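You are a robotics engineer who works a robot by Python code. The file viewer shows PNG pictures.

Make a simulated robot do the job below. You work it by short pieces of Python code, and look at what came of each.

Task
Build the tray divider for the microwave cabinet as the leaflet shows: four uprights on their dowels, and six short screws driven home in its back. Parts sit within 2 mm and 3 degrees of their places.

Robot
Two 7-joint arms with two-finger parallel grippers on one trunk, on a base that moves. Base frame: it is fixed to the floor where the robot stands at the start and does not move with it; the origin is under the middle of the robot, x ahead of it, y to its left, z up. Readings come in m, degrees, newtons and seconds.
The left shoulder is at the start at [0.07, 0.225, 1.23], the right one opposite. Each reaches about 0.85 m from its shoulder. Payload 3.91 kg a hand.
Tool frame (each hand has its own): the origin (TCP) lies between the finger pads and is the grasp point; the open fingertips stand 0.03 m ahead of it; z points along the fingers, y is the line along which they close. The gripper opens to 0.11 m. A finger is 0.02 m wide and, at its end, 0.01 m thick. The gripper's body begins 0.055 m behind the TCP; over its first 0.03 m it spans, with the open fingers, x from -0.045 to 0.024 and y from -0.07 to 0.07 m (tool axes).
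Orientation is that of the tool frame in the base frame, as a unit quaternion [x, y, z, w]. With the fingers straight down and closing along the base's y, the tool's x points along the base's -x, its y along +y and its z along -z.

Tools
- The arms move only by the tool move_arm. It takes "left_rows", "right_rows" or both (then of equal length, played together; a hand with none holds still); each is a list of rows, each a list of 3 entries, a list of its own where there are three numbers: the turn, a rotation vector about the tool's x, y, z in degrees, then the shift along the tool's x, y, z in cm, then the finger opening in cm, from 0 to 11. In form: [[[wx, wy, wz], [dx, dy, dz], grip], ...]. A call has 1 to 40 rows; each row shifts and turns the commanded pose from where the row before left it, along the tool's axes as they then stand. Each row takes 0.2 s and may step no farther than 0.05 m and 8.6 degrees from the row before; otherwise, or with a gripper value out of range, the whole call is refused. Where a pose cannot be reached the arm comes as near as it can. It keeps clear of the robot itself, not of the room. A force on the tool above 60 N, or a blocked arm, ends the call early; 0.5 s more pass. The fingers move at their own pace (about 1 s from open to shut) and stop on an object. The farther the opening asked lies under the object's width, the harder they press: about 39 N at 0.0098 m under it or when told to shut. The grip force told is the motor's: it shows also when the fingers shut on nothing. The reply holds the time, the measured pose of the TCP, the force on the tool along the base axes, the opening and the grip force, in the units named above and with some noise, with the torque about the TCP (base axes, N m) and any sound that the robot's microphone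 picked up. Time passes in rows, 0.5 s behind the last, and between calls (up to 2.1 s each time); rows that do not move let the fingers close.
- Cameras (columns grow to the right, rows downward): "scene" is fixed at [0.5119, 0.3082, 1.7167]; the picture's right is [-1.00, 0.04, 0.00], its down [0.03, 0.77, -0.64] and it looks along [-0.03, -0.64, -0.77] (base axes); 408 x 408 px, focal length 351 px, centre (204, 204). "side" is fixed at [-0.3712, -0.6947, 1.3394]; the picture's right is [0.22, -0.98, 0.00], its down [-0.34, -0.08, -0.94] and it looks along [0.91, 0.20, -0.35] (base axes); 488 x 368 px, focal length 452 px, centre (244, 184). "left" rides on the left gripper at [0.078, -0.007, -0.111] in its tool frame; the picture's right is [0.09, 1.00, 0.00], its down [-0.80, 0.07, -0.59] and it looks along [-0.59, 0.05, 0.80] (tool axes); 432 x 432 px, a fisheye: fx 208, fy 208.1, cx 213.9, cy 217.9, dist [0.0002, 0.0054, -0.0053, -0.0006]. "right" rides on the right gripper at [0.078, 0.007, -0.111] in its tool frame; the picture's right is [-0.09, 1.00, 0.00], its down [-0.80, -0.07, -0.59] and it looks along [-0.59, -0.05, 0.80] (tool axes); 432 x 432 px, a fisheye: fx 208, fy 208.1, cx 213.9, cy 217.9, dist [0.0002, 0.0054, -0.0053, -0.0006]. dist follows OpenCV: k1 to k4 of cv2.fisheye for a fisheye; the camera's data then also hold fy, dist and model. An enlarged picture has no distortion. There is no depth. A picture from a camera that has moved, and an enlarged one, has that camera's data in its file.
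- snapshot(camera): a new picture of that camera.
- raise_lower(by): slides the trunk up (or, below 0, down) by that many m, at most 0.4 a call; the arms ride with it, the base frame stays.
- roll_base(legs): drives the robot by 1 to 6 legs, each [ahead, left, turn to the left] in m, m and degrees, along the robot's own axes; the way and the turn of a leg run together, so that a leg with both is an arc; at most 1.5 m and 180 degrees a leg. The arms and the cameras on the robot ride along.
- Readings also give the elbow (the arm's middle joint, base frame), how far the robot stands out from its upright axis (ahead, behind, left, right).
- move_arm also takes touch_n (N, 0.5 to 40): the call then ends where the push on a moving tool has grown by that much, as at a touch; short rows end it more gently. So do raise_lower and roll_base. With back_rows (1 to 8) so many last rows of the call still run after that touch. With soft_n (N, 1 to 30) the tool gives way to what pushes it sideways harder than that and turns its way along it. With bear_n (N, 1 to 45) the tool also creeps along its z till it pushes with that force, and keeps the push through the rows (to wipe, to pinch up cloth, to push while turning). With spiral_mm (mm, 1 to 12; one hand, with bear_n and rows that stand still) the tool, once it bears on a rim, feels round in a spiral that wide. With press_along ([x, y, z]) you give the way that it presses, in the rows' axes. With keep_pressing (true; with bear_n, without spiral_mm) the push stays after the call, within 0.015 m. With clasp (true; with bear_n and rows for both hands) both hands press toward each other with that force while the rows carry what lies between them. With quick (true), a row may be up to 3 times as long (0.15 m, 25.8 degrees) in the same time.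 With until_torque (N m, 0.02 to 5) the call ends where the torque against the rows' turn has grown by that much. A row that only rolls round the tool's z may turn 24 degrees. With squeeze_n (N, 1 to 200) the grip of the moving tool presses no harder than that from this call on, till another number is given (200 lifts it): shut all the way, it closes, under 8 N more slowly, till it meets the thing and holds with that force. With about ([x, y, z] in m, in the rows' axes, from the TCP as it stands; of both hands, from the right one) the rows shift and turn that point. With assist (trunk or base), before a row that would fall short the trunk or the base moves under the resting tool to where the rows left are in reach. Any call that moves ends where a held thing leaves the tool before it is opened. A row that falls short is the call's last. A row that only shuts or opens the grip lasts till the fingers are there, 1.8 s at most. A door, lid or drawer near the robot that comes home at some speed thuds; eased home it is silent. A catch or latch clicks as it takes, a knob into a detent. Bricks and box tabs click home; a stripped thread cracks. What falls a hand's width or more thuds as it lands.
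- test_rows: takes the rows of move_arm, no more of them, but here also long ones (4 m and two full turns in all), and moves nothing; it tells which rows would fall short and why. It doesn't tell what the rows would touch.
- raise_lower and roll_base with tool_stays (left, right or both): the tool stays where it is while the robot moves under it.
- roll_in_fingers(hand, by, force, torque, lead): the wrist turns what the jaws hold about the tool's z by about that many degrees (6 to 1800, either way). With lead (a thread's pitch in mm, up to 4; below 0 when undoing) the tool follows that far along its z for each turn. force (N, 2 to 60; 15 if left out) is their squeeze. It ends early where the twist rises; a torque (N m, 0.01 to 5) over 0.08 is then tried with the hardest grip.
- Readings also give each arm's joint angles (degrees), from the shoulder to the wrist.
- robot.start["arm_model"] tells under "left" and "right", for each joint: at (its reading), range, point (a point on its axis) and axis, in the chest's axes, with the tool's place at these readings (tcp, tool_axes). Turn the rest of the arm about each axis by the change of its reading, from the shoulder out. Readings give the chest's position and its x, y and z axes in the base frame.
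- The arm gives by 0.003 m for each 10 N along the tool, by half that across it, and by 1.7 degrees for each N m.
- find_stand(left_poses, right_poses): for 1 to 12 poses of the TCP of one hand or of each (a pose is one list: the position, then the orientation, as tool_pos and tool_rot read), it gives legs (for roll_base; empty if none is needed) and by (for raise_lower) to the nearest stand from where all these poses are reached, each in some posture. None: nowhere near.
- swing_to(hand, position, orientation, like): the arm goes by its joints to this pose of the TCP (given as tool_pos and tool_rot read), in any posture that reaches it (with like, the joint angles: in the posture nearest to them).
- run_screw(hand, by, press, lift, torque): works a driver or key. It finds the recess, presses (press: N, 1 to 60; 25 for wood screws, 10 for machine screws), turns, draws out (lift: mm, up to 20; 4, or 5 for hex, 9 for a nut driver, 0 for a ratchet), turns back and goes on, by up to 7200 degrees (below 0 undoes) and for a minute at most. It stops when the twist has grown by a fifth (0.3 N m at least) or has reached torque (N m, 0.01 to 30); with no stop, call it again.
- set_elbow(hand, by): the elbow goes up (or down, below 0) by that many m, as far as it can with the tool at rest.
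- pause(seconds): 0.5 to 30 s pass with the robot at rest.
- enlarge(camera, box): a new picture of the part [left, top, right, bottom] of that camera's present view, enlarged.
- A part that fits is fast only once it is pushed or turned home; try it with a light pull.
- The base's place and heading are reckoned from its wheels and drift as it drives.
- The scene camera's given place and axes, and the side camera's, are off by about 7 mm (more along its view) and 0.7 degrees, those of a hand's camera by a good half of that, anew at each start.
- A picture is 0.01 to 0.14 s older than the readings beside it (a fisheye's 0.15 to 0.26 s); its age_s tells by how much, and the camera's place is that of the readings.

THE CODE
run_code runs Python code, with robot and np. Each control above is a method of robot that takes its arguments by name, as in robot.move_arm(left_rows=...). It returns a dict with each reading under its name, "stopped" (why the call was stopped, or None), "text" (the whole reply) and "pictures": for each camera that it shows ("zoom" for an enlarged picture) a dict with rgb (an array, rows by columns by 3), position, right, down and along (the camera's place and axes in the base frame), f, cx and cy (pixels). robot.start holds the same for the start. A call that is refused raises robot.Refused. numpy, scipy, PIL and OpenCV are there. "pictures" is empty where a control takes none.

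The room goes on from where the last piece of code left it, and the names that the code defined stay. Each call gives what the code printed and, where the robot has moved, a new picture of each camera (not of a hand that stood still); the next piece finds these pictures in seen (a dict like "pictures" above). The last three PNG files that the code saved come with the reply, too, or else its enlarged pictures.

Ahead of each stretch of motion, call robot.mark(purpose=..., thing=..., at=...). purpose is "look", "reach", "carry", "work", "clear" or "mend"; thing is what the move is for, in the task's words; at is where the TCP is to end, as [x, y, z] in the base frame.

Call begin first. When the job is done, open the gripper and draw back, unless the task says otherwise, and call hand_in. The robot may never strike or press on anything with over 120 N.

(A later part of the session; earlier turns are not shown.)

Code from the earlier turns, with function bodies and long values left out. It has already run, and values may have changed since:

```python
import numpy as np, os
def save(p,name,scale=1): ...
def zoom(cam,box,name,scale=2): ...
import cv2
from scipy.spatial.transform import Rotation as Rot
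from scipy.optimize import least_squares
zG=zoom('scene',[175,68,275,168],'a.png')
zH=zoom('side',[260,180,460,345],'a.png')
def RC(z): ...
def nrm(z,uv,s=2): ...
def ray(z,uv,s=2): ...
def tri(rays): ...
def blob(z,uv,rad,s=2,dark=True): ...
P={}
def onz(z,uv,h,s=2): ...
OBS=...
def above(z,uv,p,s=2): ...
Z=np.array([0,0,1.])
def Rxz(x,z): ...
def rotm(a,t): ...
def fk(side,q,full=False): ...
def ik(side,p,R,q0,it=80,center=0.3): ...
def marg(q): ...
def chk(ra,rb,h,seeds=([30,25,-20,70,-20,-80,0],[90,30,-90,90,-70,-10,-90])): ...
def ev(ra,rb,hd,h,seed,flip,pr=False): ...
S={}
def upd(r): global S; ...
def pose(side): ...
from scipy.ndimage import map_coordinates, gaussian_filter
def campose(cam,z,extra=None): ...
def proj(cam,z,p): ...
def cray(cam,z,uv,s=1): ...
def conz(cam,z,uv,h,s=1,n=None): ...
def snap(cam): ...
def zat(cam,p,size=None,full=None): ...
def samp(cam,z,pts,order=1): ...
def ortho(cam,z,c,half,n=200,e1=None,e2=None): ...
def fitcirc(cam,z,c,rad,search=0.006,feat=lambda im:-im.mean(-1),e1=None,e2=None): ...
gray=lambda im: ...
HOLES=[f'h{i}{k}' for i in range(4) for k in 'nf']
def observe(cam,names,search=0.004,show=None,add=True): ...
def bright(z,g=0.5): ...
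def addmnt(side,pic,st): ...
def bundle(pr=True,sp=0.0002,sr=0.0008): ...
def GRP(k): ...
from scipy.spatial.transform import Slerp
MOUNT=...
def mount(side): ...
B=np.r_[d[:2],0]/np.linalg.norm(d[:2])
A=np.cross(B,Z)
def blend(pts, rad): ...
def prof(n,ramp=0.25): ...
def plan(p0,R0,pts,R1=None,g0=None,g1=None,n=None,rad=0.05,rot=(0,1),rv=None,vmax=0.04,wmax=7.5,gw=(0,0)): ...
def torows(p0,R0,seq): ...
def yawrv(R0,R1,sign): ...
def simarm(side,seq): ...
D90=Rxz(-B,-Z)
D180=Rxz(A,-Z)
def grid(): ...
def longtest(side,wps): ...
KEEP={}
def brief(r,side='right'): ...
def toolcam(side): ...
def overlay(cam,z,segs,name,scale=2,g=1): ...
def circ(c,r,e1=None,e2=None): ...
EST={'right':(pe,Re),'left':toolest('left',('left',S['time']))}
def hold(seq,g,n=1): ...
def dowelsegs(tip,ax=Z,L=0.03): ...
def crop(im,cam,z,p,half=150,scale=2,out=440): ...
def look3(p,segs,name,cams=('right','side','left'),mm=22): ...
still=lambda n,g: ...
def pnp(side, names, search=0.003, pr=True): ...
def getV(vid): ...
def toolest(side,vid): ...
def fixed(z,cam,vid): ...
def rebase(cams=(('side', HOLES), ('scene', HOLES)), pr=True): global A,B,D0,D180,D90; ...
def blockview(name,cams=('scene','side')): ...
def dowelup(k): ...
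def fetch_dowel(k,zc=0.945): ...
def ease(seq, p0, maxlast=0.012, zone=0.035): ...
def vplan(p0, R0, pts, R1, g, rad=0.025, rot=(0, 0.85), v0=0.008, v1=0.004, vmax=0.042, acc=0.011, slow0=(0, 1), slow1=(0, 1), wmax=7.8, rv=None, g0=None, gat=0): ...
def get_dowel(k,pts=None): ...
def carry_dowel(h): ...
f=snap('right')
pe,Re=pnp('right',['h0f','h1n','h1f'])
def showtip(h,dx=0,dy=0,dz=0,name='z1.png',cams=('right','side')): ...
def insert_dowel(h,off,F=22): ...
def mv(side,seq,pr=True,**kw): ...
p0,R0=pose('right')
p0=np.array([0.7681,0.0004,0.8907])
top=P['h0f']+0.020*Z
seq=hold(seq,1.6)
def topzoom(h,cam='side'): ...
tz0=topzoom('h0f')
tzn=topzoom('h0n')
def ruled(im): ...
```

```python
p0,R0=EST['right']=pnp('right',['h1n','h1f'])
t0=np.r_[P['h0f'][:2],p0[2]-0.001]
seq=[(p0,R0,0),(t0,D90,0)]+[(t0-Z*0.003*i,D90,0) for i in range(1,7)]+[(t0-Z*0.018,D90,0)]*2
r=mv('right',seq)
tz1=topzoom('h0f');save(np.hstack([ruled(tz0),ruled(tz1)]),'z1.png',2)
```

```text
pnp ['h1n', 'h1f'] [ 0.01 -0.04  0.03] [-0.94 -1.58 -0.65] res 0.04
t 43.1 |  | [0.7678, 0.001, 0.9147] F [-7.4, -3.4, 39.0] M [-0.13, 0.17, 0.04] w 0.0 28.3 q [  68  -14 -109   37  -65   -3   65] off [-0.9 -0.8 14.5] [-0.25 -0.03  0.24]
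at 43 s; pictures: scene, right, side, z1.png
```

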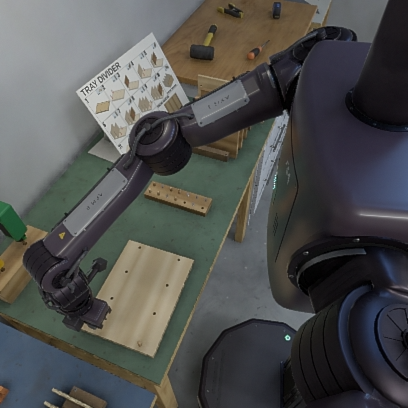

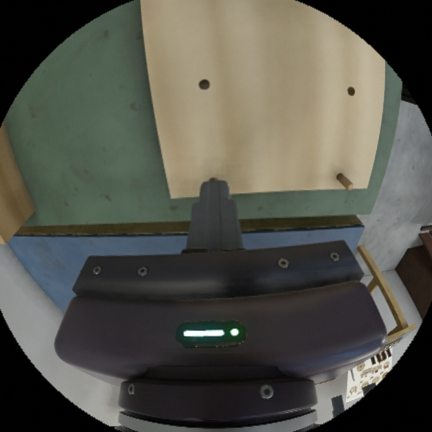

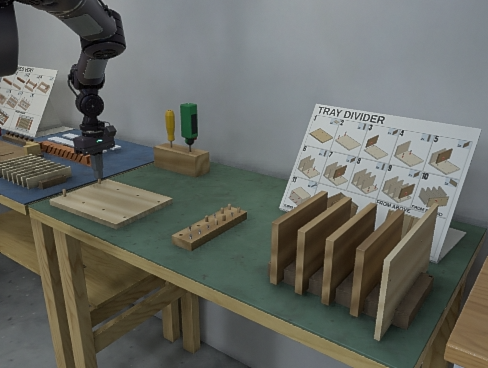

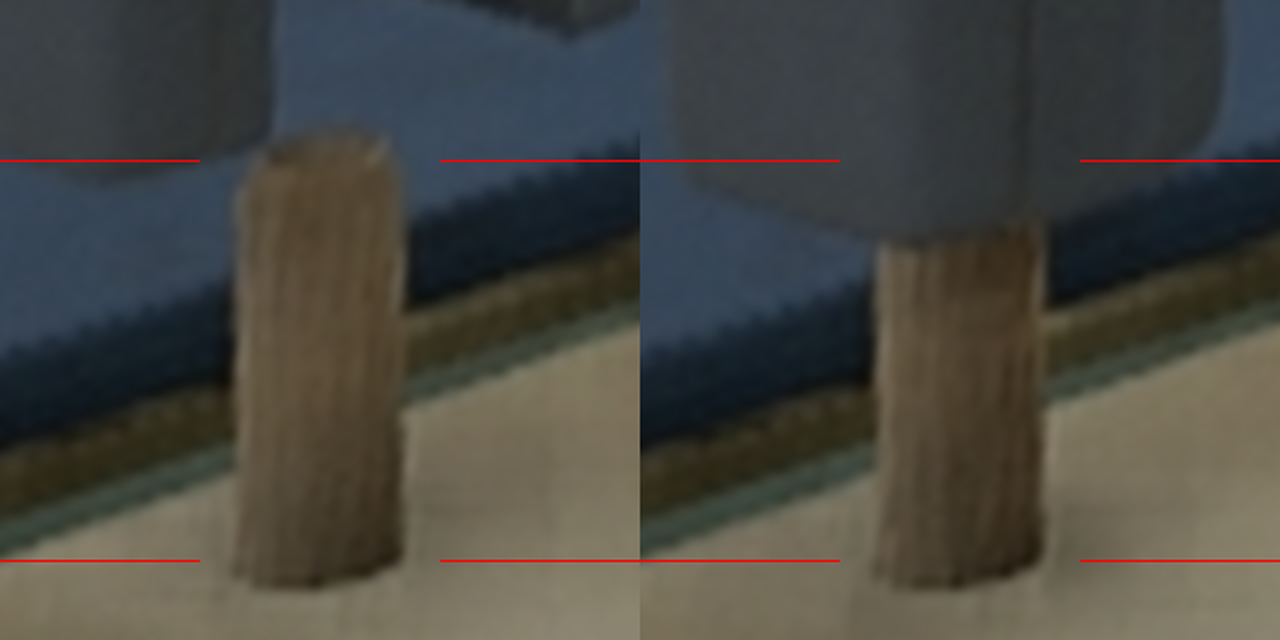

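```python
for k in dict.fromkeys(o[0] for o in OBS):
    if k[0] in 'ubc' and not k.startswith('bk') or k in('edh','mdh','stRn','stRf','stRnb'):
        P[k],e=tri([cray(o[1],o[2],o[3],2) for o in OBS if o[0]==k and o[1]!='right']);print(k,P[k],np.round(e,1),end=' | ')
print()
EDG=[(i,sj,sk) for i in range(3) for sj in(-1,1) for sk in(-1,1)]
def boxedges(b,n=14,m=0.004):
    c,R,d=b;out=[]
    for i,sj,sk in EDG:
        j,k=(i+1)%3,(i+2)%3;L=d[i]/2;nn=n if d[i]>0.03 else 4;mm=min(m,L*0.35)
        for t in np.linspace(-1+mm/L,1-mm/L,nn):
            q=np.zeros(3);q[i]=t;q[j]=sj;q[k]=sk;out.append((q,i,j,sj,k,sk))
    return out
def hitbox(o,p,b,shrink=0.0004):
    c,R,d=b;a=(o-c)@R;v=(p-o)@R;h=np.array(d)/2-shrink
    with np.errstate(all='ignore'): t1=(-h-a)/v;t2=(h-a)/v
    lo=np.minimum(t1,t2).max();hi=np.maximum(t1,t2).min();return lo<hi and lo<1 and hi>0
def measure_edges(b,views,occ,srch,sel=None,thr=2.5):
    M=[];c,R,d=b
    for vi,(cam,z) in enumerate(views):
        o,Rc=campose(cam,z);H,W=z['rgb'].shape[:2]
        if '_g' not in z: z['_g']=gaussian_filter(z['rgb'].astype(float),(0.7,0.7,0))
        for q,i,j,sj,k,sk in boxedges(b):
            if sel and not sel(q,i,cam): continue
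            p=c+R@(q*d/2);v1=(o-p)@R[:,j]*sj>0;v2=(o-p)@R[:,k]*sk>0
            if not(v1 or v2) or (p-o)@Rc[:,2]<0.01 or any(hitbox(o,p,x) for x in occ): continue
            uv=proj(cam,z,p);t=proj(cam,z,p+0.001*R[:,i])-uv;t/=np.linalg.norm(t);nv=np.array([-t[1],t[0]])
            sc=z['f']/((p-o)@Rc[:,2]);w=max(srch*sc,2.5)
            if not(w+3<uv[0]<W-w-3 and w+3<uv[1]<H-w-3): continue
            ts=np.arange(-w,w+.01,0.25);pp=uv-.5+ts[:,None,None]*nv+np.arange(-2,3)[None,:,None]*t
            pr=np.stack([map_coordinates(z['_g'][...,ch],[pp[...,1],pp[...,0]],order=1).mean(1) for ch in range(3)],1)
            g=np.linalg.norm(np.gradient(pr,0.25,axis=0),axis=1);ix=g.argmax()
            if g[ix]<thr or ix<2 or ix>len(ts)-3: continue
            ww=np.maximum(g-0.6*g[ix],0)*(np.abs(ts-ts[ix])<2.5)
            M.append((vi,q,uv+nv*(ww*ts).sum()/ww.sum(),nv,sc,v1 and v2))
    return M
def fitbox(b,views,occ=(),srch=(0.003,0.0015,0.001),sig=(0.005,)*3+(0.02,)*3+(0.002,)*3,sel=None,pr=True):
    b0=b;x=np.zeros(9);sig=np.array(sig,float)
    mk=lambda x:(b0[0]+b0[1]@x[:3],b0[1]@cv2.Rodrigues(x[3:6].copy())[0],np.array(b0[2])+x[6:])
    for sr in srch:
        M=measure_edges(mk(x),views,occ,sr,sel)
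        grp=[(views[vi],np.array([m[1] for m in M if m[0]==vi]),np.array([m[2] for m in M if m[0]==vi]),np.array([m[3] for m in M if m[0]==vi]),np.array([m[4]*(2 if m[5] else 1) for m in M if m[0]==vi])) for vi in range(len(views)) if any(m[0]==vi for m in M)]
        def f(x):
            c,R,d=mk(x);return np.concatenate([((proj(v[0],v[1],c+(q*d/2)@R.T)-uv)*nv).sum(1)/sc/0.0002 for v,q,uv,nv,sc in grp]+[x/sig])
        s=least_squares(f,x,x_scale=0.001,loss='cauchy');x=s.x
    sd=np.sqrt(np.diag(np.linalg.inv(s.jac.T@s.jac)))
    if pr: print('fit n',[len(g[1]) for g in grp],'med %.2f'%(0.2*np.median(np.abs(s.fun[:-9]))),'d',(x[:3]*1000).round(2),np.degrees(x[3:6]).round(2),'dims',(mk(x)[2]*1000).round(1),'sd',(sd[:3]*1000).round(2),np.degrees(sd[3:6]).round(2))
    return mk(x)
def boxsegs(b):
    c,R,d=b;out=[]
    for i,sj,sk in EDG:
        q=np.zeros((2,3));q[:,i]=(-1,1);q[:,(i+1)%3]=sj;q[:,(i+2)%3]=sk;out.append(c+(q*d/2)@R.T)
    return out
d=P['u0fR']+P['u1fR']+P['u2fR']+P['u3fR']-P['u0nR']-P['u1nR']-P['u2nR']-P['u3nR'];Ar=np.r_[d[:2],0]/np.linalg.norm(d[:2]);Br=np.cross(Z,Ar);Rr_=np.stack([Ar,Br,Z],1);print(np.degrees(np.arctan2(Ar[1],Ar[0])))
UP=[((P[f'u{i}fR']+P[f'u{i}nR'])/2+0.007*Br-0.063*Z,Rr_,np.array([0.2,0.014,0.126])) for i in range(4)]
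BK=((P['bfR']+P['bnR'])/2+0.0045*Br-0.071*Z,Rr_,np.array([0.27,0.009,0.142]))
RACK=((UP[0][0]+BK[0])/2*[1,1,0]+[0,0,0.866],Rr_,np.array([0.14,0.28,0.032]))
sideR=[robot.enlarge(camera='side',box=[l,t,l+81,t+61])['pictures']['zoom'] for l in(265,318,371) for t in(182,235,283)]
rv_=[('scene',zG)]+[('side',z) for z in sideR]+[('right',fixed(z,'right',('right',5.7))) for z in KEEP['rackR'][1:]]
for i in range(4): UP[i]=fitbox(UP[i],rv_,[u for j,u in enumerate(UP) if j!=i]+[BK,RACK]);print(UP[i][0])
BK=fitbox(BK,rv_,UP+[RACK]);print(BK[0])
overlay('side',zH,sum([boxsegs(b) for b in UP+[BK]],[]),'z1.png');overlay('scene',zG,sum([boxsegs(b) for b in UP+[BK]],[]),'z2.png');
```

```text
c0n [0.624  0.0726 0.8643] [0.8 0.8] | c3n [ 0.5259 -0.1783  0.8646] [0.4 0.4] | c3f [ 0.7118 -0.2513  0.865 ] [0. 0.] | c0f [ 0.8106 -0.0006  0.8641] [0.4 0.4] | u0nL [ 0.3706 -0.5827  0.9849] [0.2 0.2] | u0nR [ 0.3655 -0.5956  0.9857] [0.2 0.2] | u1nL [ 0.3485 -0.6329  0.9854] [0.3 0.3] | u1nR [ 0.3432 -0.6457  0.9859] [0.2 0.2] | u2nL [ 0.3264 -0.683   0.9857] [0.2 0.2] | u2nR [ 0.3208 -0.6961  0.9864] [0.1 0.1] | u3nL [ 0.3042 -0.7332  0.9855] [0. 0.] | u3nR [ 0.2989 -0.7461  0.9862] [0.1 0.1] | u0fL [ 0.553  -0.6625  0.9855] [0. 0.] | u0fR [ 0.5476 -0.6756  0.9855] [0. 0.] | u1fR [ 0.525  -0.7255  0.9863] [0. 0.] | u2fR [ 0.503  -0.7758  0.9859] [0.2 0.2] | u3fR [ 0.4809 -0.8261  0.9862] [0.4 0.4] | bnL [ 0.2488 -0.7716  1.0017] [0.2 0.2] | bnR [ 0.2455 -0.7799  1.0018] [0. 0.] | bfR [ 0.4924 -0.8889  1.0016] [0. 0.] | u0nLb [ 0.37   -0.5828  0.8563] [0.1 0.1] | edh [ 0.9778 -0.2134  0.9198] [0. 0.] | mdh [ 1.0121 -0.1356  0.9197] [0.2 0.2] | stRn [ 0.9251 -0.2476  0.9196] [0.2 0.2] | stRf [ 0.9886 -0.2754  0.9196] [0. 0.] | stRnb [ 0.9248 -0.2475  0.8504] [0.1 0.1] | 
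-23.695415297620094
fit n [84, 49, 28, 3, 13, 53, 40] med 0.14 d [ 0.12  0.09 -1.77] [-0.29 -0.01 -0.12] dims [199.5  14.4 128.9] sd [0.05 0.05 0.06] [0.05 0.04 0.03]
[ 0.4595 -0.6292  0.9209]
fit n [70, 34, 32, 11, 27, 58, 42, 34, 34] med 0.08 d [ 0.68  0.16 -2.36] [-0.14 -0.03 -0.  ] dims [199.7  14.5 128.8] sd [0.04 0.04 0.06] [0.04 0.04 0.03]
[ 0.4376 -0.6793  0.9208]
fit n [69, 13, 30, 15, 44, 30, 15, 12, 53, 32, 55, 41] med 0.08 d [ 0.78 -0.02 -2.4 ] [-0.25 -0.01 -0.06] dims [199.9  14.5 128.6] sd [0.04 0.03 0.06] [0.03 0.03 0.02]
[ 0.4155 -0.7298  0.9208]
fit n [63, 19, 32, 20, 30, 4, 20, 4, 52, 36] med 0.10 d [ 0.81 -0.23 -2.38] [-0.3 -0.  -0.1] dims [200.2  14.4 128.5] sd [0.05 0.05 0.08] [0.05 0.05 0.03]
[ 0.3933 -0.7802  0.9208]
fit n [68, 21, 28, 32, 34, 27, 40, 34] med 0.03 d [ 0.43 -0.04 -2.55] [-0.05  0.03 -0.09] dims [270.1   9.1 145.2] sd [0.04 0.02 0.05] [0.02 0.03 0.01]
[ 0.3711 -0.8305  0.9282]
at 43 s; pictures: z1.png, z2.png
```

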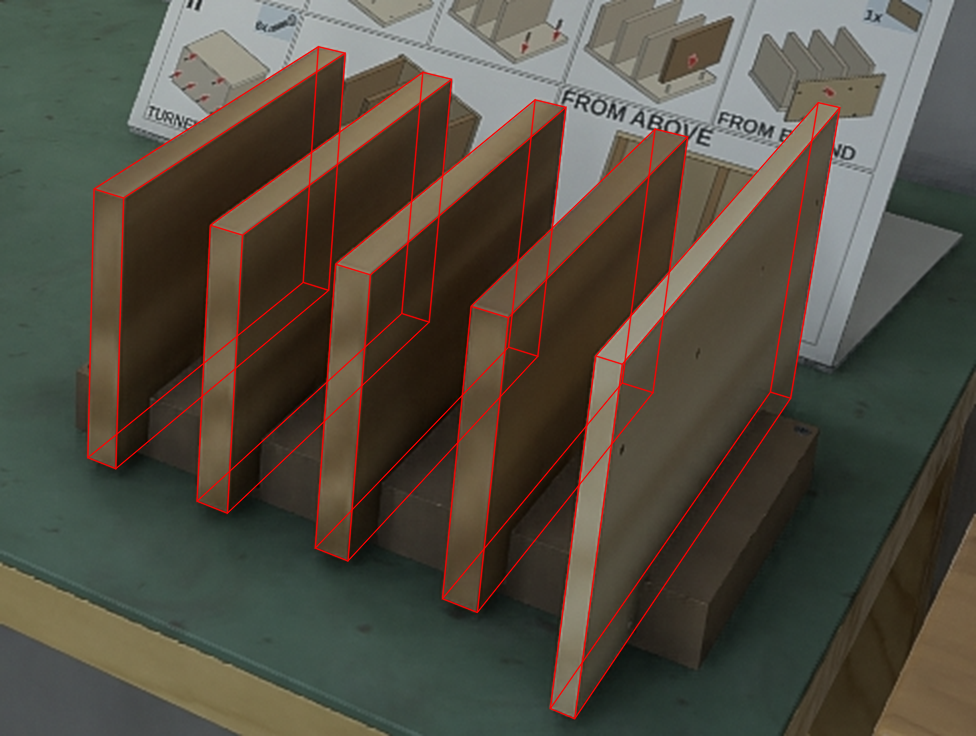

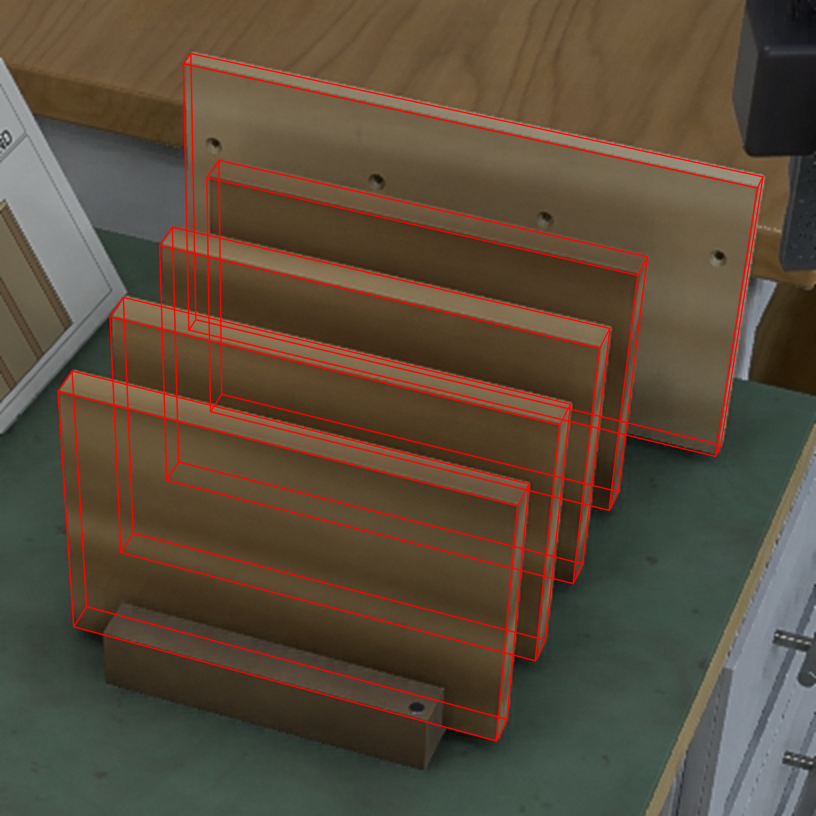

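```python
ims=[]
for u in UP:
    c=u[0]-u[1][:,0]*0.1
    z=zat('side',c+0.03*Z,size=100);t=ortho('side',z,c+0.02*Z,0.05,500,-u[1][:,1],-Z)[:,170:330];ims.append(bright({'rgb':t},0.6))
save(np.hstack(ims),'z1.png')
c=np.mean([P[k] for k in HOLES],0);BASE=(c-0.0075*Z,np.stack([A,B,Z],1),np.array([0.2,0.27,0.015]))
z=zat('side',c-0.1*A,size=110);t=ortho('side',z,c-0.1*A-0.0075*Z,0.14,1120,-B,-Z)[500:620];save(bright({'rgb':t},0.6),'z2.png')
```

```text
at 43 s; pictures: z1.png, z2.png
```

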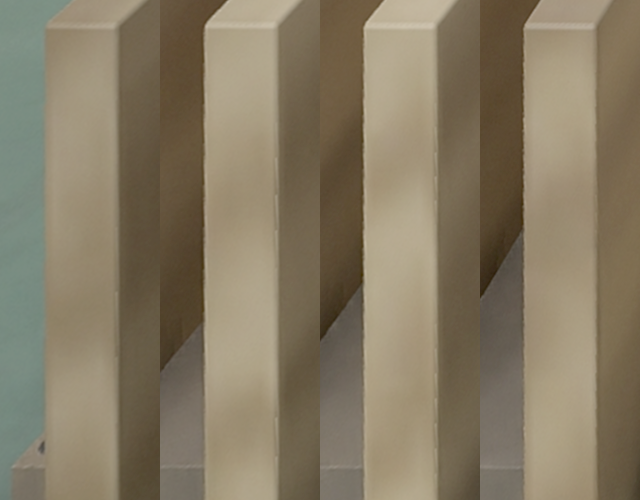

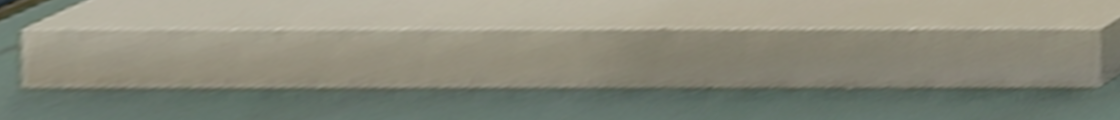

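```python
TOPZ=0.9857
def reach_upright(i,gap=0.004,pre=None):
    p0,R0=EST['right'];u=UP[i];tgt=np.r_[u[0][:2],TOPZ+gap-0.055];R1=Rxz(u[1][:,0]*[1,1,0],-Z)
    robot.mark(purpose='reach',thing='upright %d'%(i+1),at=tgt.tolist())
    pts=(pre or [p0+0.06*Z])+[np.r_[tgt[:2],1.065],tgt]
    seq=vplan(p0,R0,pts,R1,3.4,rad=0.035,rot=(0.05,0.78),slow1=(0.07,0.02),g0=S['right_grip_width']*100,gat=0.04)
    seq=hold(seq,3.4)
    t=robot.test_rows(right_rows=torows(p0,R0,seq))['text'];assert 'every row' in t,t
    return mv('right',seq)
r=reach_upright(0)
tz2=topzoom('h0f');save(np.hstack([ruled(tz0),ruled(tz2)]),'z1.png',2)
zu=zoom('right',[150,0,280,130],'z2.png');zu2=zoom('right',[150,130,280,260],'z3.png')
```

```text
t 49.8 |  | [0.4594, -0.6296, 0.9345] F [0.2, 0.5, 0.2] M [0.0, 0.0, -0.01] w 0.0338 0.2 q [  81   87 -126   76  -45    9  -82] off [-0.1 -0.4 -0.2] [-0.07 -0.34 -0.09]
at 50 s; pictures: scene, right, side, z1.png, z2.png, z3.png
```

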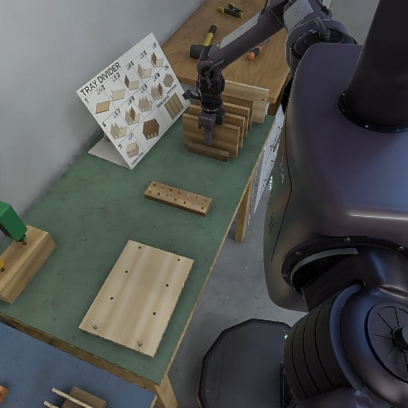

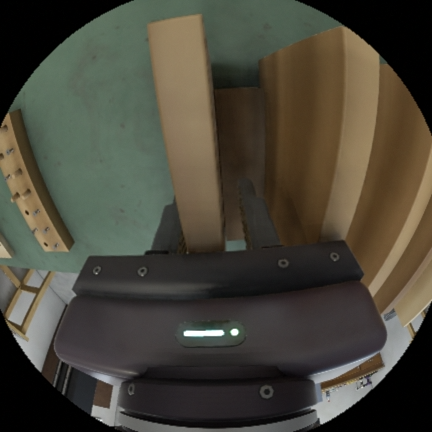

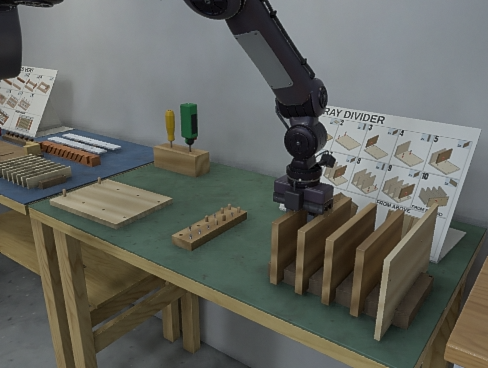

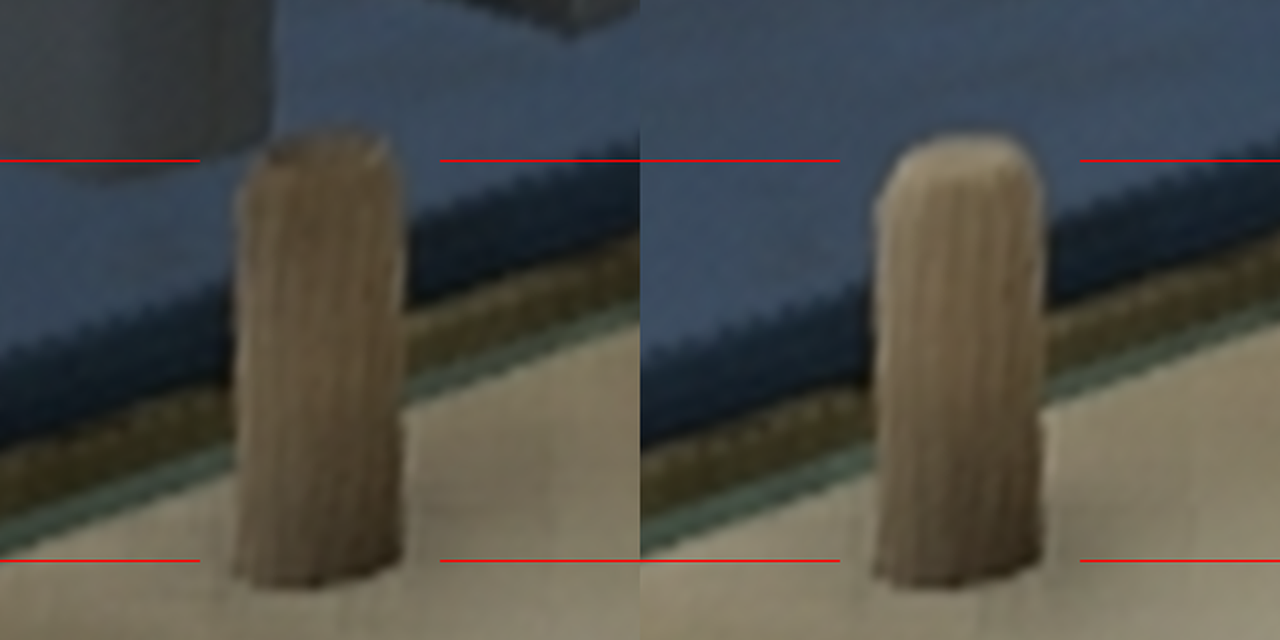

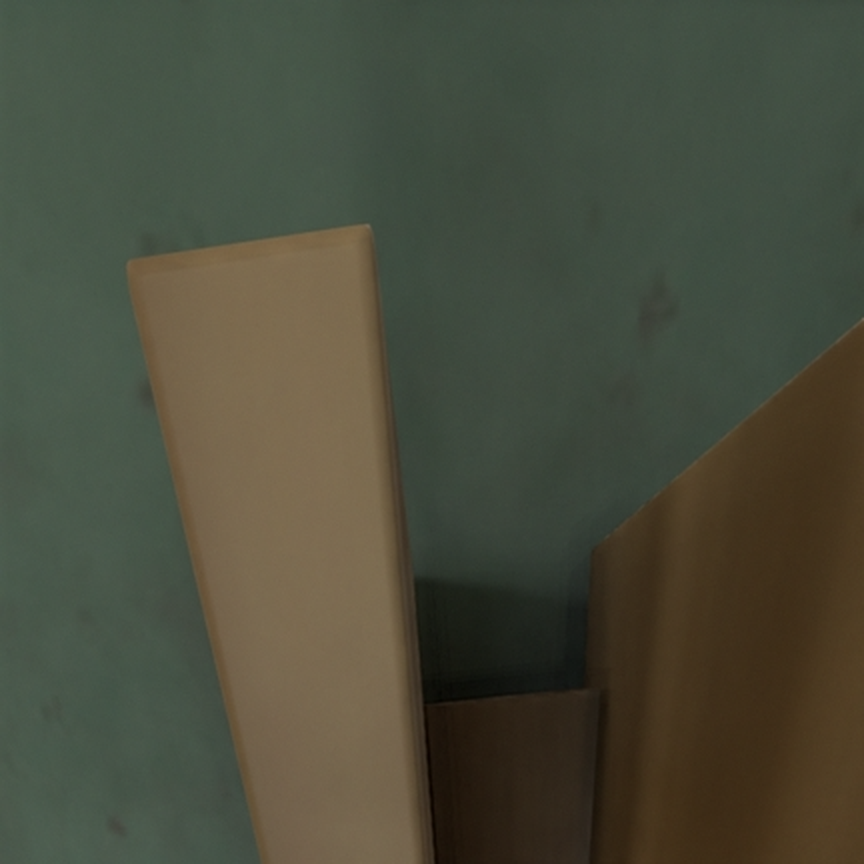

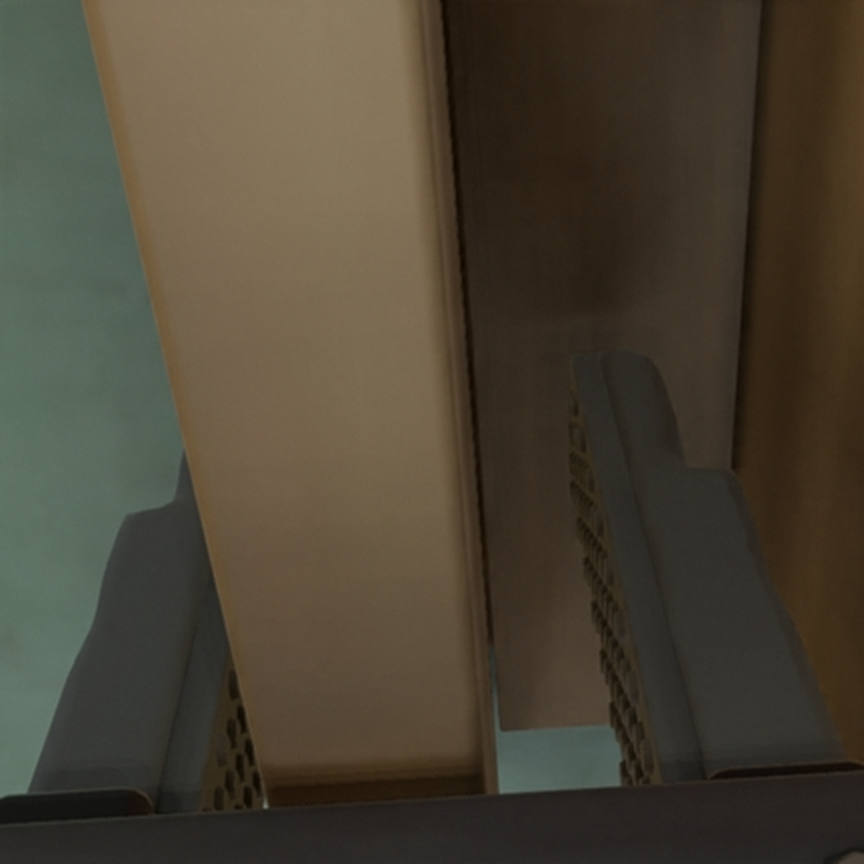

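```python
def toolview(z,side):
    z={k:v for k,v in z.items() if k!='_g'};mp,mR=MOUNT[side];z['position']=mp;z['right'],z['down'],z['along']=mR.T;return z
UD=np.array([0.1997,0.0146,0.129])
def hand_tiles(): return [robot.enlarge(camera='right',box=b)['pictures']['zoom'] for b in([135,0,235,100],[150,80,250,180],[160,160,260,260])]
def upright_in_tool(ztop,x0=0,name='z1.png'):
    vs=[('right',toolview(z,'right')) for z in hand_tiles()]
    b=(np.array([x0,0,ztop+UD[2]/2]),np.eye(3),UD)
    b=fitbox(b,vs,srch=(0.003,0.0012),sig=(0.005,0.005,0.0003,0.0001,0.0001,0.02,1e-5,0.0003,1e-5),sel=lambda q,i,cam:q[2]==-1 and q[0]>0.2)
    save(np.hstack([overlay('right',v[1],boxsegs(b),None,1) for v in vs]),name);return b
p0,R0=EST['right'];print(p0)
b=upright_in_tool(p0[2]-(UP[0][0][2]+UD[2]/2));print(b[0]*1000)
```

```text
[ 0.4595 -0.6293  0.9346]
fit n [8, 4, 6] med 0.01 d [ 0.11 -2.27 -0.02] [-0.   -0.   -0.06] dims [199.7  15.5 129. ] sd [0.13 0.21 0.3 ] [0.01 0.01 0.18]
[ 0.1134 -2.2678 13.7515]
at 50 s; pictures: z1.png
```

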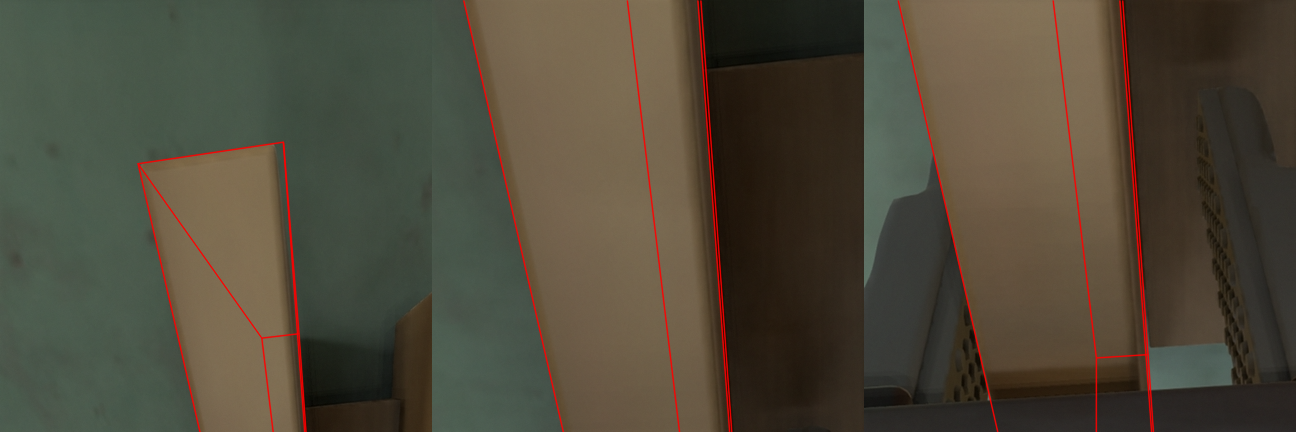

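```python
def tiles(cam,pts): 
    f=snap(cam);return [(cam,zat(cam,p,full=f)) for p in pts]
def corners_of(b,qs): return [b[0]+b[1]@(np.array(q)*b[2]/2) for q in qs]
u=UP[0]
vs=tiles('side',corners_of(u,[(-0.8,0,0.7),(-0.8,0,-0.6)]))+tiles('scene',corners_of(u,[(-0.5,0,0),(0.6,0,0)]))
u1=fitbox(u,vs,UP[1:]+[RACK],sig=(0.005,)*3+(0.02,)*3+(1e-5,)*3)
pm,Rm_=pose('right')
fs=[[pm+Rm_@[sx*0.0095,sy*(0.0169+0.0007),0.0297] for sx in(-1,1)] for sy in(-1,1)]+[[pm+Rm_@[sx*0.024,sy*0.06,-0.055] for sx,sy in((-1,-1),(-1,1),(1,1),(1,-1),(-1,-1))]]
z=zat('side',pm+0.02*Z);overlay('side',z,boxsegs(u1)+fs,'z1.png',g=0.6)
z=zat('scene',pm+0.02*Z);overlay('scene',z,boxsegs(u1)+fs,'z2.png',g=0.6);
```

```text
fit n [34, 27, 53, 35] med 0.10 d [-0.33 -0.09  0.4 ] [ 0.26 -0.06  0.13] dims [199.5  14.4 128.9] sd [0.05 0.09 0.09] [0.07 0.05 0.06]
at 50 s; pictures: z1.png, z2.png
```

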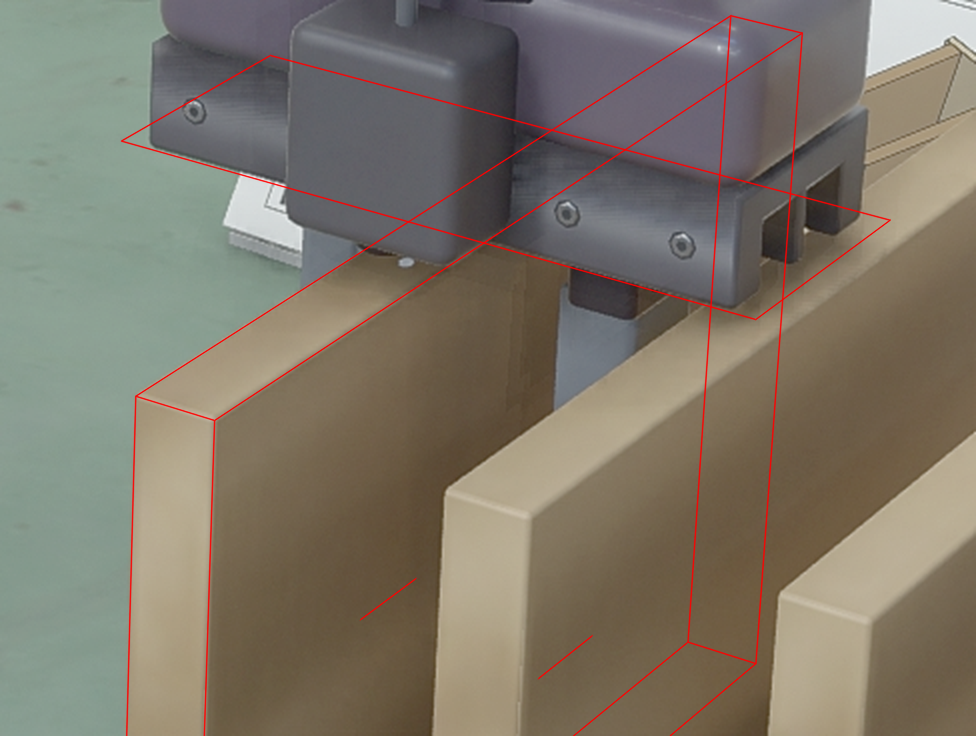

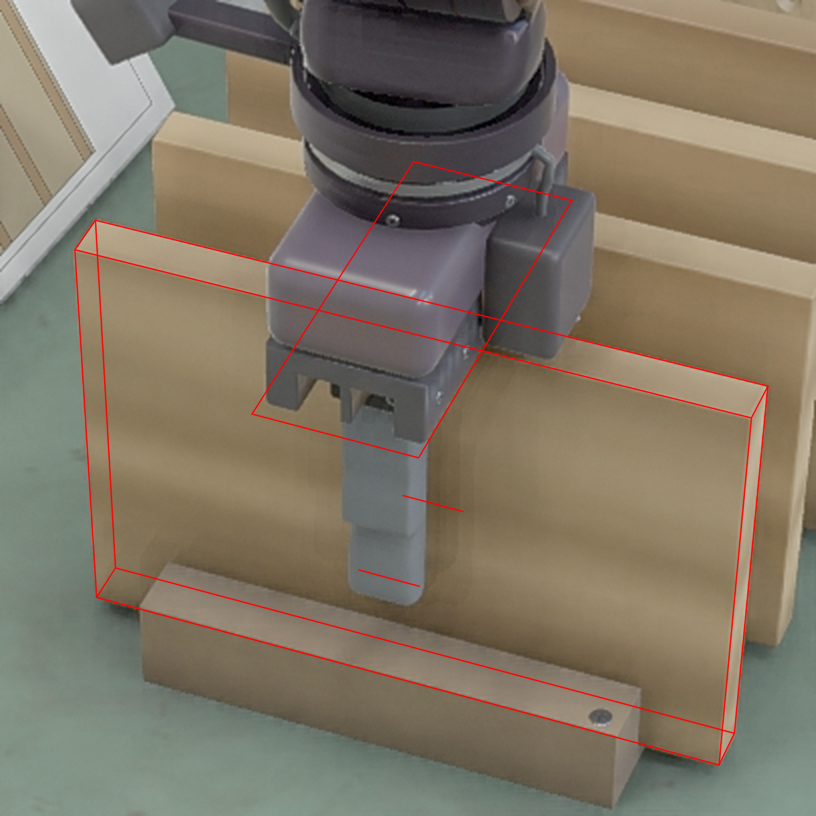

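```python
p0,R0=EST['right'];p1=p0+R0@[0,-0.002,0]
r=mv('right',[(p1,R0,3.0),(p1,R0,0)])
b=upright_in_tool(p0[2]-(UP[0][0][2]+UD[2]/2));print(b[0]*1000)
ZG=p0[2]-0.8560     # TCP above the upright's bottom edge
def carry_upright(i):
    p0,R0=EST['right'];c=(P[f'h{i}n']+P[f'h{i}f'])/2;tgt=c+(0.0205+0.006+ZG)*Z
    robot.mark(purpose='carry',thing='upright %d'%(i+1),at=(c+ZG*Z).tolist())
    seq=hold(vplan(p0,R0,[p0+0.065*Z,tgt+0.025*Z,tgt],D180,0,rad=[0.03,0.022],rot=(0.15,0.85),slow0=(0.025,0.012),vmax=0.038),0)
    t=robot.test_rows(right_rows=torows(p0,R0,seq))['text'];assert 'every row' in t,t
    return mv('right',seq)
assert 0.011<S['right_grip_width']<0.016 and np.linalg.norm(S['right_wrist_force'])<8
r=carry_upright(0)
```

```text
t 50.7 |  | [0.4597, -0.6278, 0.9352] F [0.1, -1.6, 0.2] M [-0.03, 0.13, 0.08] w 0.0149 38.9 q [  81   87 -126   77  -45    9  -82] off [-0.6 -0.3  0.6] [-0.13 -0.08 -0.06]
fit n [8, 4, 6] med 0.01 d [-0.29  0.2  -0.03] [ 0.  -0.  -0.1] dims [199.7  14.8 129. ] sd [0.12 0.19 0.3 ] [0.01 0.01 0.17]
[-0.2902  0.197  13.7447]
t 56.4 |  | [0.7114, 0.0259, 0.9681] F [-0.4, 0.1, -3.2] M [0.02, -0.01, -0.01] w 0.0148 38.7 q [  74   -4 -105   68  -71  -10   -6] off [-1.6  1.9 -1.4] [ 0.07 -0.25  0.02]
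at 56 s; pictures: scene, right, side, z1.png
```

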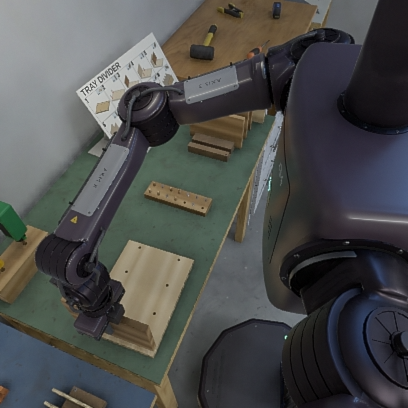

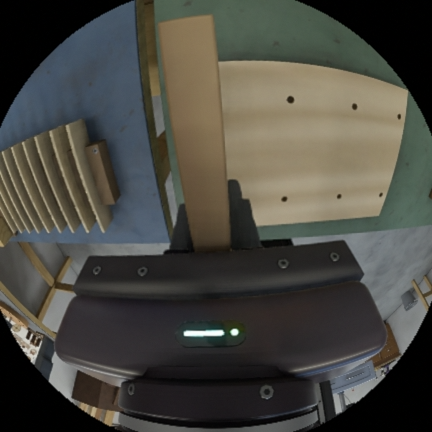

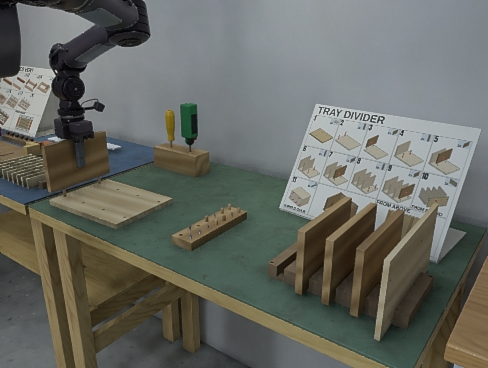

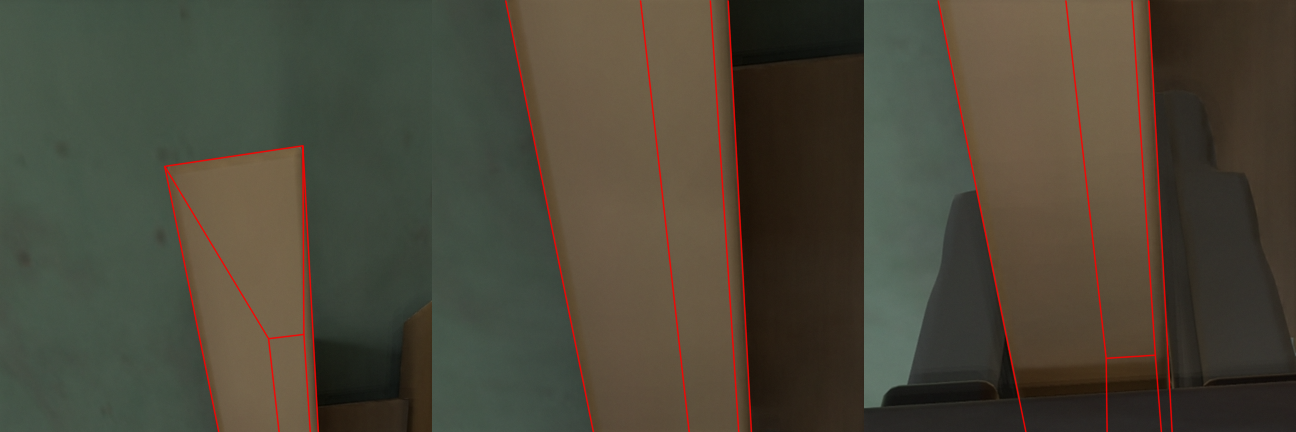

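```python
ABZ=lambda v:np.round(np.array([A,B,Z])@v*1000,2)
def report(u,i,lab):
    c=(P[f'h{i}n']+P[f'h{i}f'])/2;bot=u[0]-u[1][:,2]*u[2][2]/2;rv=Rot.from_matrix(u[1]@np.stack([A,B,Z],1).T).as_rotvec()
    print(lab,'bottom-centre off ABZ',ABZ(bot-c),'turn about A,B,Z',np.degrees(np.array([A,B,Z])@rv).round(2));return bot-c,rv
def upright_check(i,free,occ=(),gap=0.004):
    pe,Re=pnp('right',free);EST['right']=(pe,Re)
    b=upright_in_tool(-0.055+gap+0.0004,name='z3.png')
    uh=(pe+Re@b[0],Re@b[1]@np.diag([1,-1,-1.]),UD);o1=report(uh,i,'hand ')
    vs=tiles('side',corners_of(uh,[(-0.6,0,-0.6),(0.6,0,-0.6),(-0.6,0,0.7),(0.6,0,0.7)]))+tiles('scene',corners_of(uh,[(-0.7,0,-0.5),(-0.7,0,0.8)]))
    uf=fitbox(uh,vs,list(occ),srch=(0.002,0.001),sig=(0.002,)*3+(0.006,)*3+(1e-5,)*3,sel=lambda q,k,cam:not(q[2]==1 and abs(q[0])<0.55) and not(cam=='scene' and q[0]>-0.3))
    o2=report(uf,i,'fixed')
    dw=[circ(P[f'h{i}{k}']+0.0202*Z,0.003) for k in'nf']
    z=zat('side',uh[0]-0.02*Z,size=100);overlay('side',z,boxsegs(uf)+dw,'z1.png',g=0.7)
    overlay('scene',vs[4][1],boxsegs(uf)+dw,'z2.png',g=0.7)
    return uh,uf
rebase((('side',HOLES[2:]),('scene',['h1n','h2n','h3n','h3f'])))
uh,uf=upright_check(0,HOLES[2:])
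```

```text
base moved 10 [0.01 0.02] deg 0.010 res 0.15
pnp ['h1n', 'h1f', 'h2n', 'h2f', 'h3n', 'h3f'] [-0.15  0.11 -0.04] [0.13 0.23 0.54] res 0.10
fit n [7, 3, 6] med 0.02 d [-0.26  0.24 -0.03] [ 0.    0.   -0.14] dims [199.7  14.7 129. ] sd [0.12 0.18 0.3 ] [0.01 0.01 0.2 ]
hand  bottom-centre off ABZ [-2.56  1.31 25.55] turn about A,B,Z [ 0.05 -0.12  0.11]
fit n [41, 25, 32, 23, 42, 43] med 0.07 d [ 0.68  0.43 -0.57] [-0.    0.26 -0.04] dims [199.7  14.6 129. ] sd [0.04 0.04 0.06] [0.04 0.04 0.03]
fixed bottom-centre off ABZ [-2.18  1.74 24.98] turn about A,B,Z [0.05 0.14 0.07]
at 56 s; pictures: z3.png, z1.png, z2.png
```

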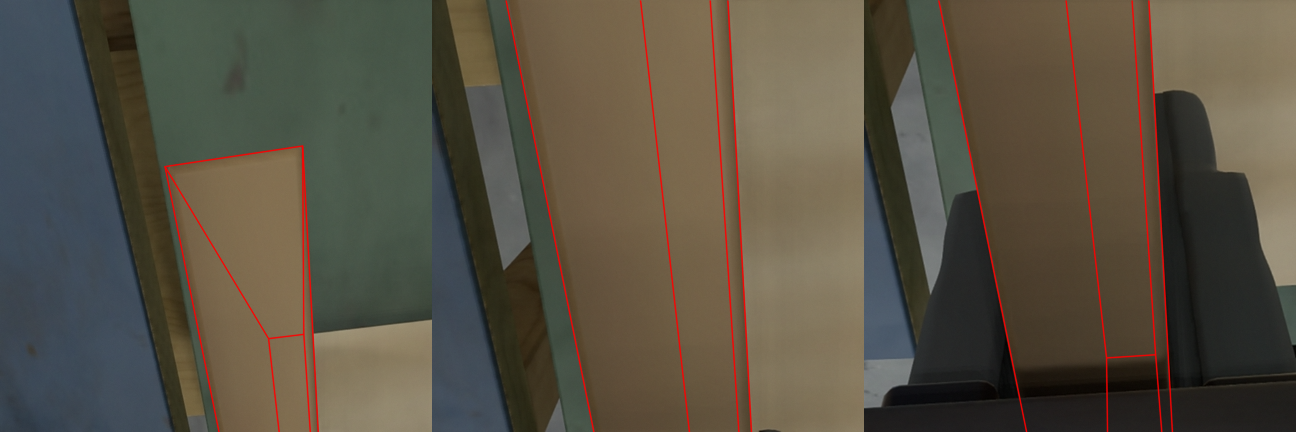

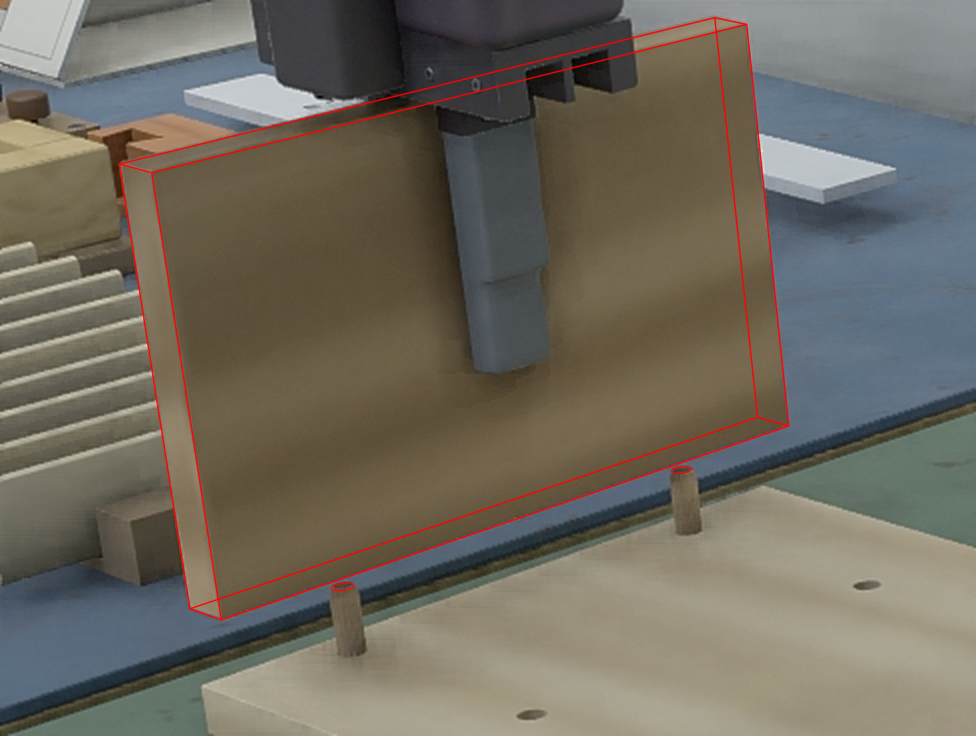

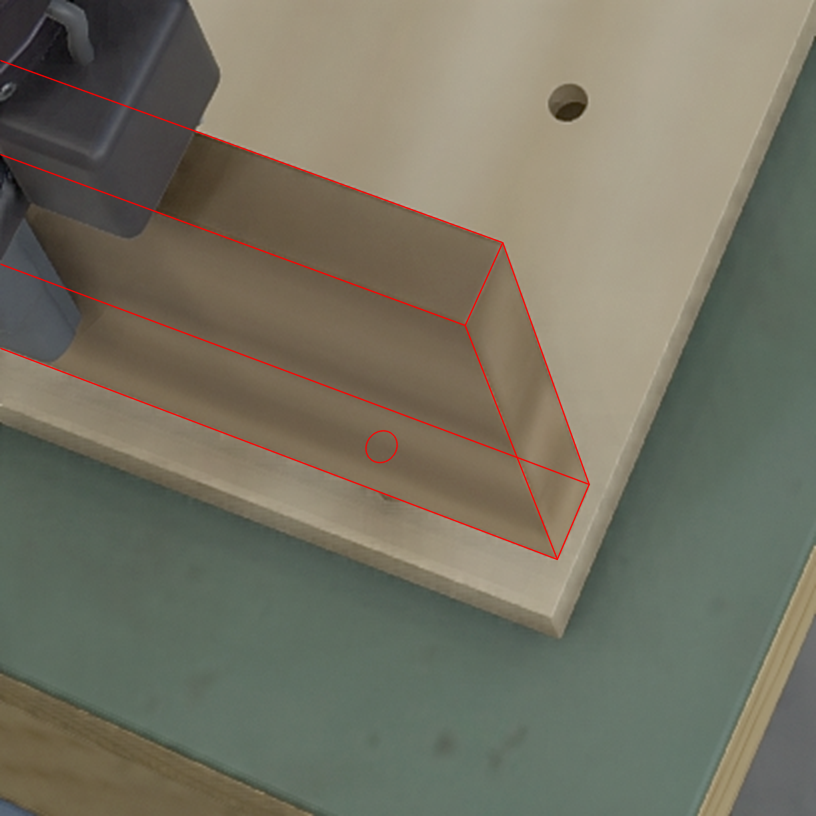

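```python
def lower_upright(i,off,turn=(0,0,0),F=15,extra=0.004):
    p0,R0=EST['right'];dA,dB,dZ=np.array(off)/1000;c=(P[f'h{i}n']+P[f'h{i}f'])/2
    robot.mark(purpose='work',thing='upright %d onto its dowels'%(i+1),at=(c+ZG*Z).tolist())
    Q=Rot.from_rotvec(-np.radians(turn[0]*A+turn[1]*B+turn[2]*Z)).as_matrix();R1=Q@R0
    p1=p0-dA*A-dB*B+(Q@(ZG*Z)-ZG*Z);clr=dZ-0.0205
    seq=[(p1-Z*clr*0.15,R1,0),(p1-Z*clr*0.45,R1,0)];z=clr*0.45
    while z<dZ+extra: z+=0.0025 if z<clr+0.003 else 0.004;seq.append((p1-Z*z,R1,0))
    r=mv('right',seq,touch_n=F);print('bottom above base mm (if no slip)',round((dZ-(p0[2]-S['right_tool_pos'][2]))*1000,1));return r
r=lower_upright(0,(-2.35,1.55,25.1),(0.05,0,0.09))
c=(P['h0n']+P['h0f'])/2;save(bright(zat('side',c+0.05*Z,size=100),0.7),'z1.png',2)
```

```text
t 58.5 | stopped in row 8 (right hand): the force on the tool changed | [0.7132, 0.0246, 0.9571] F [-0.6, 0.0, -4.3] M [-0.02, -0.02, 0.02] w 0.0148 39.1 q [  73   -5 -106   66  -70  -10   -7] off [ 0.3  0.6 18.4] [0.02 0.   0.13]
bottom above base mm (if no slip) 13.9
at 58 s; pictures: scene, right, side, z1.png
```

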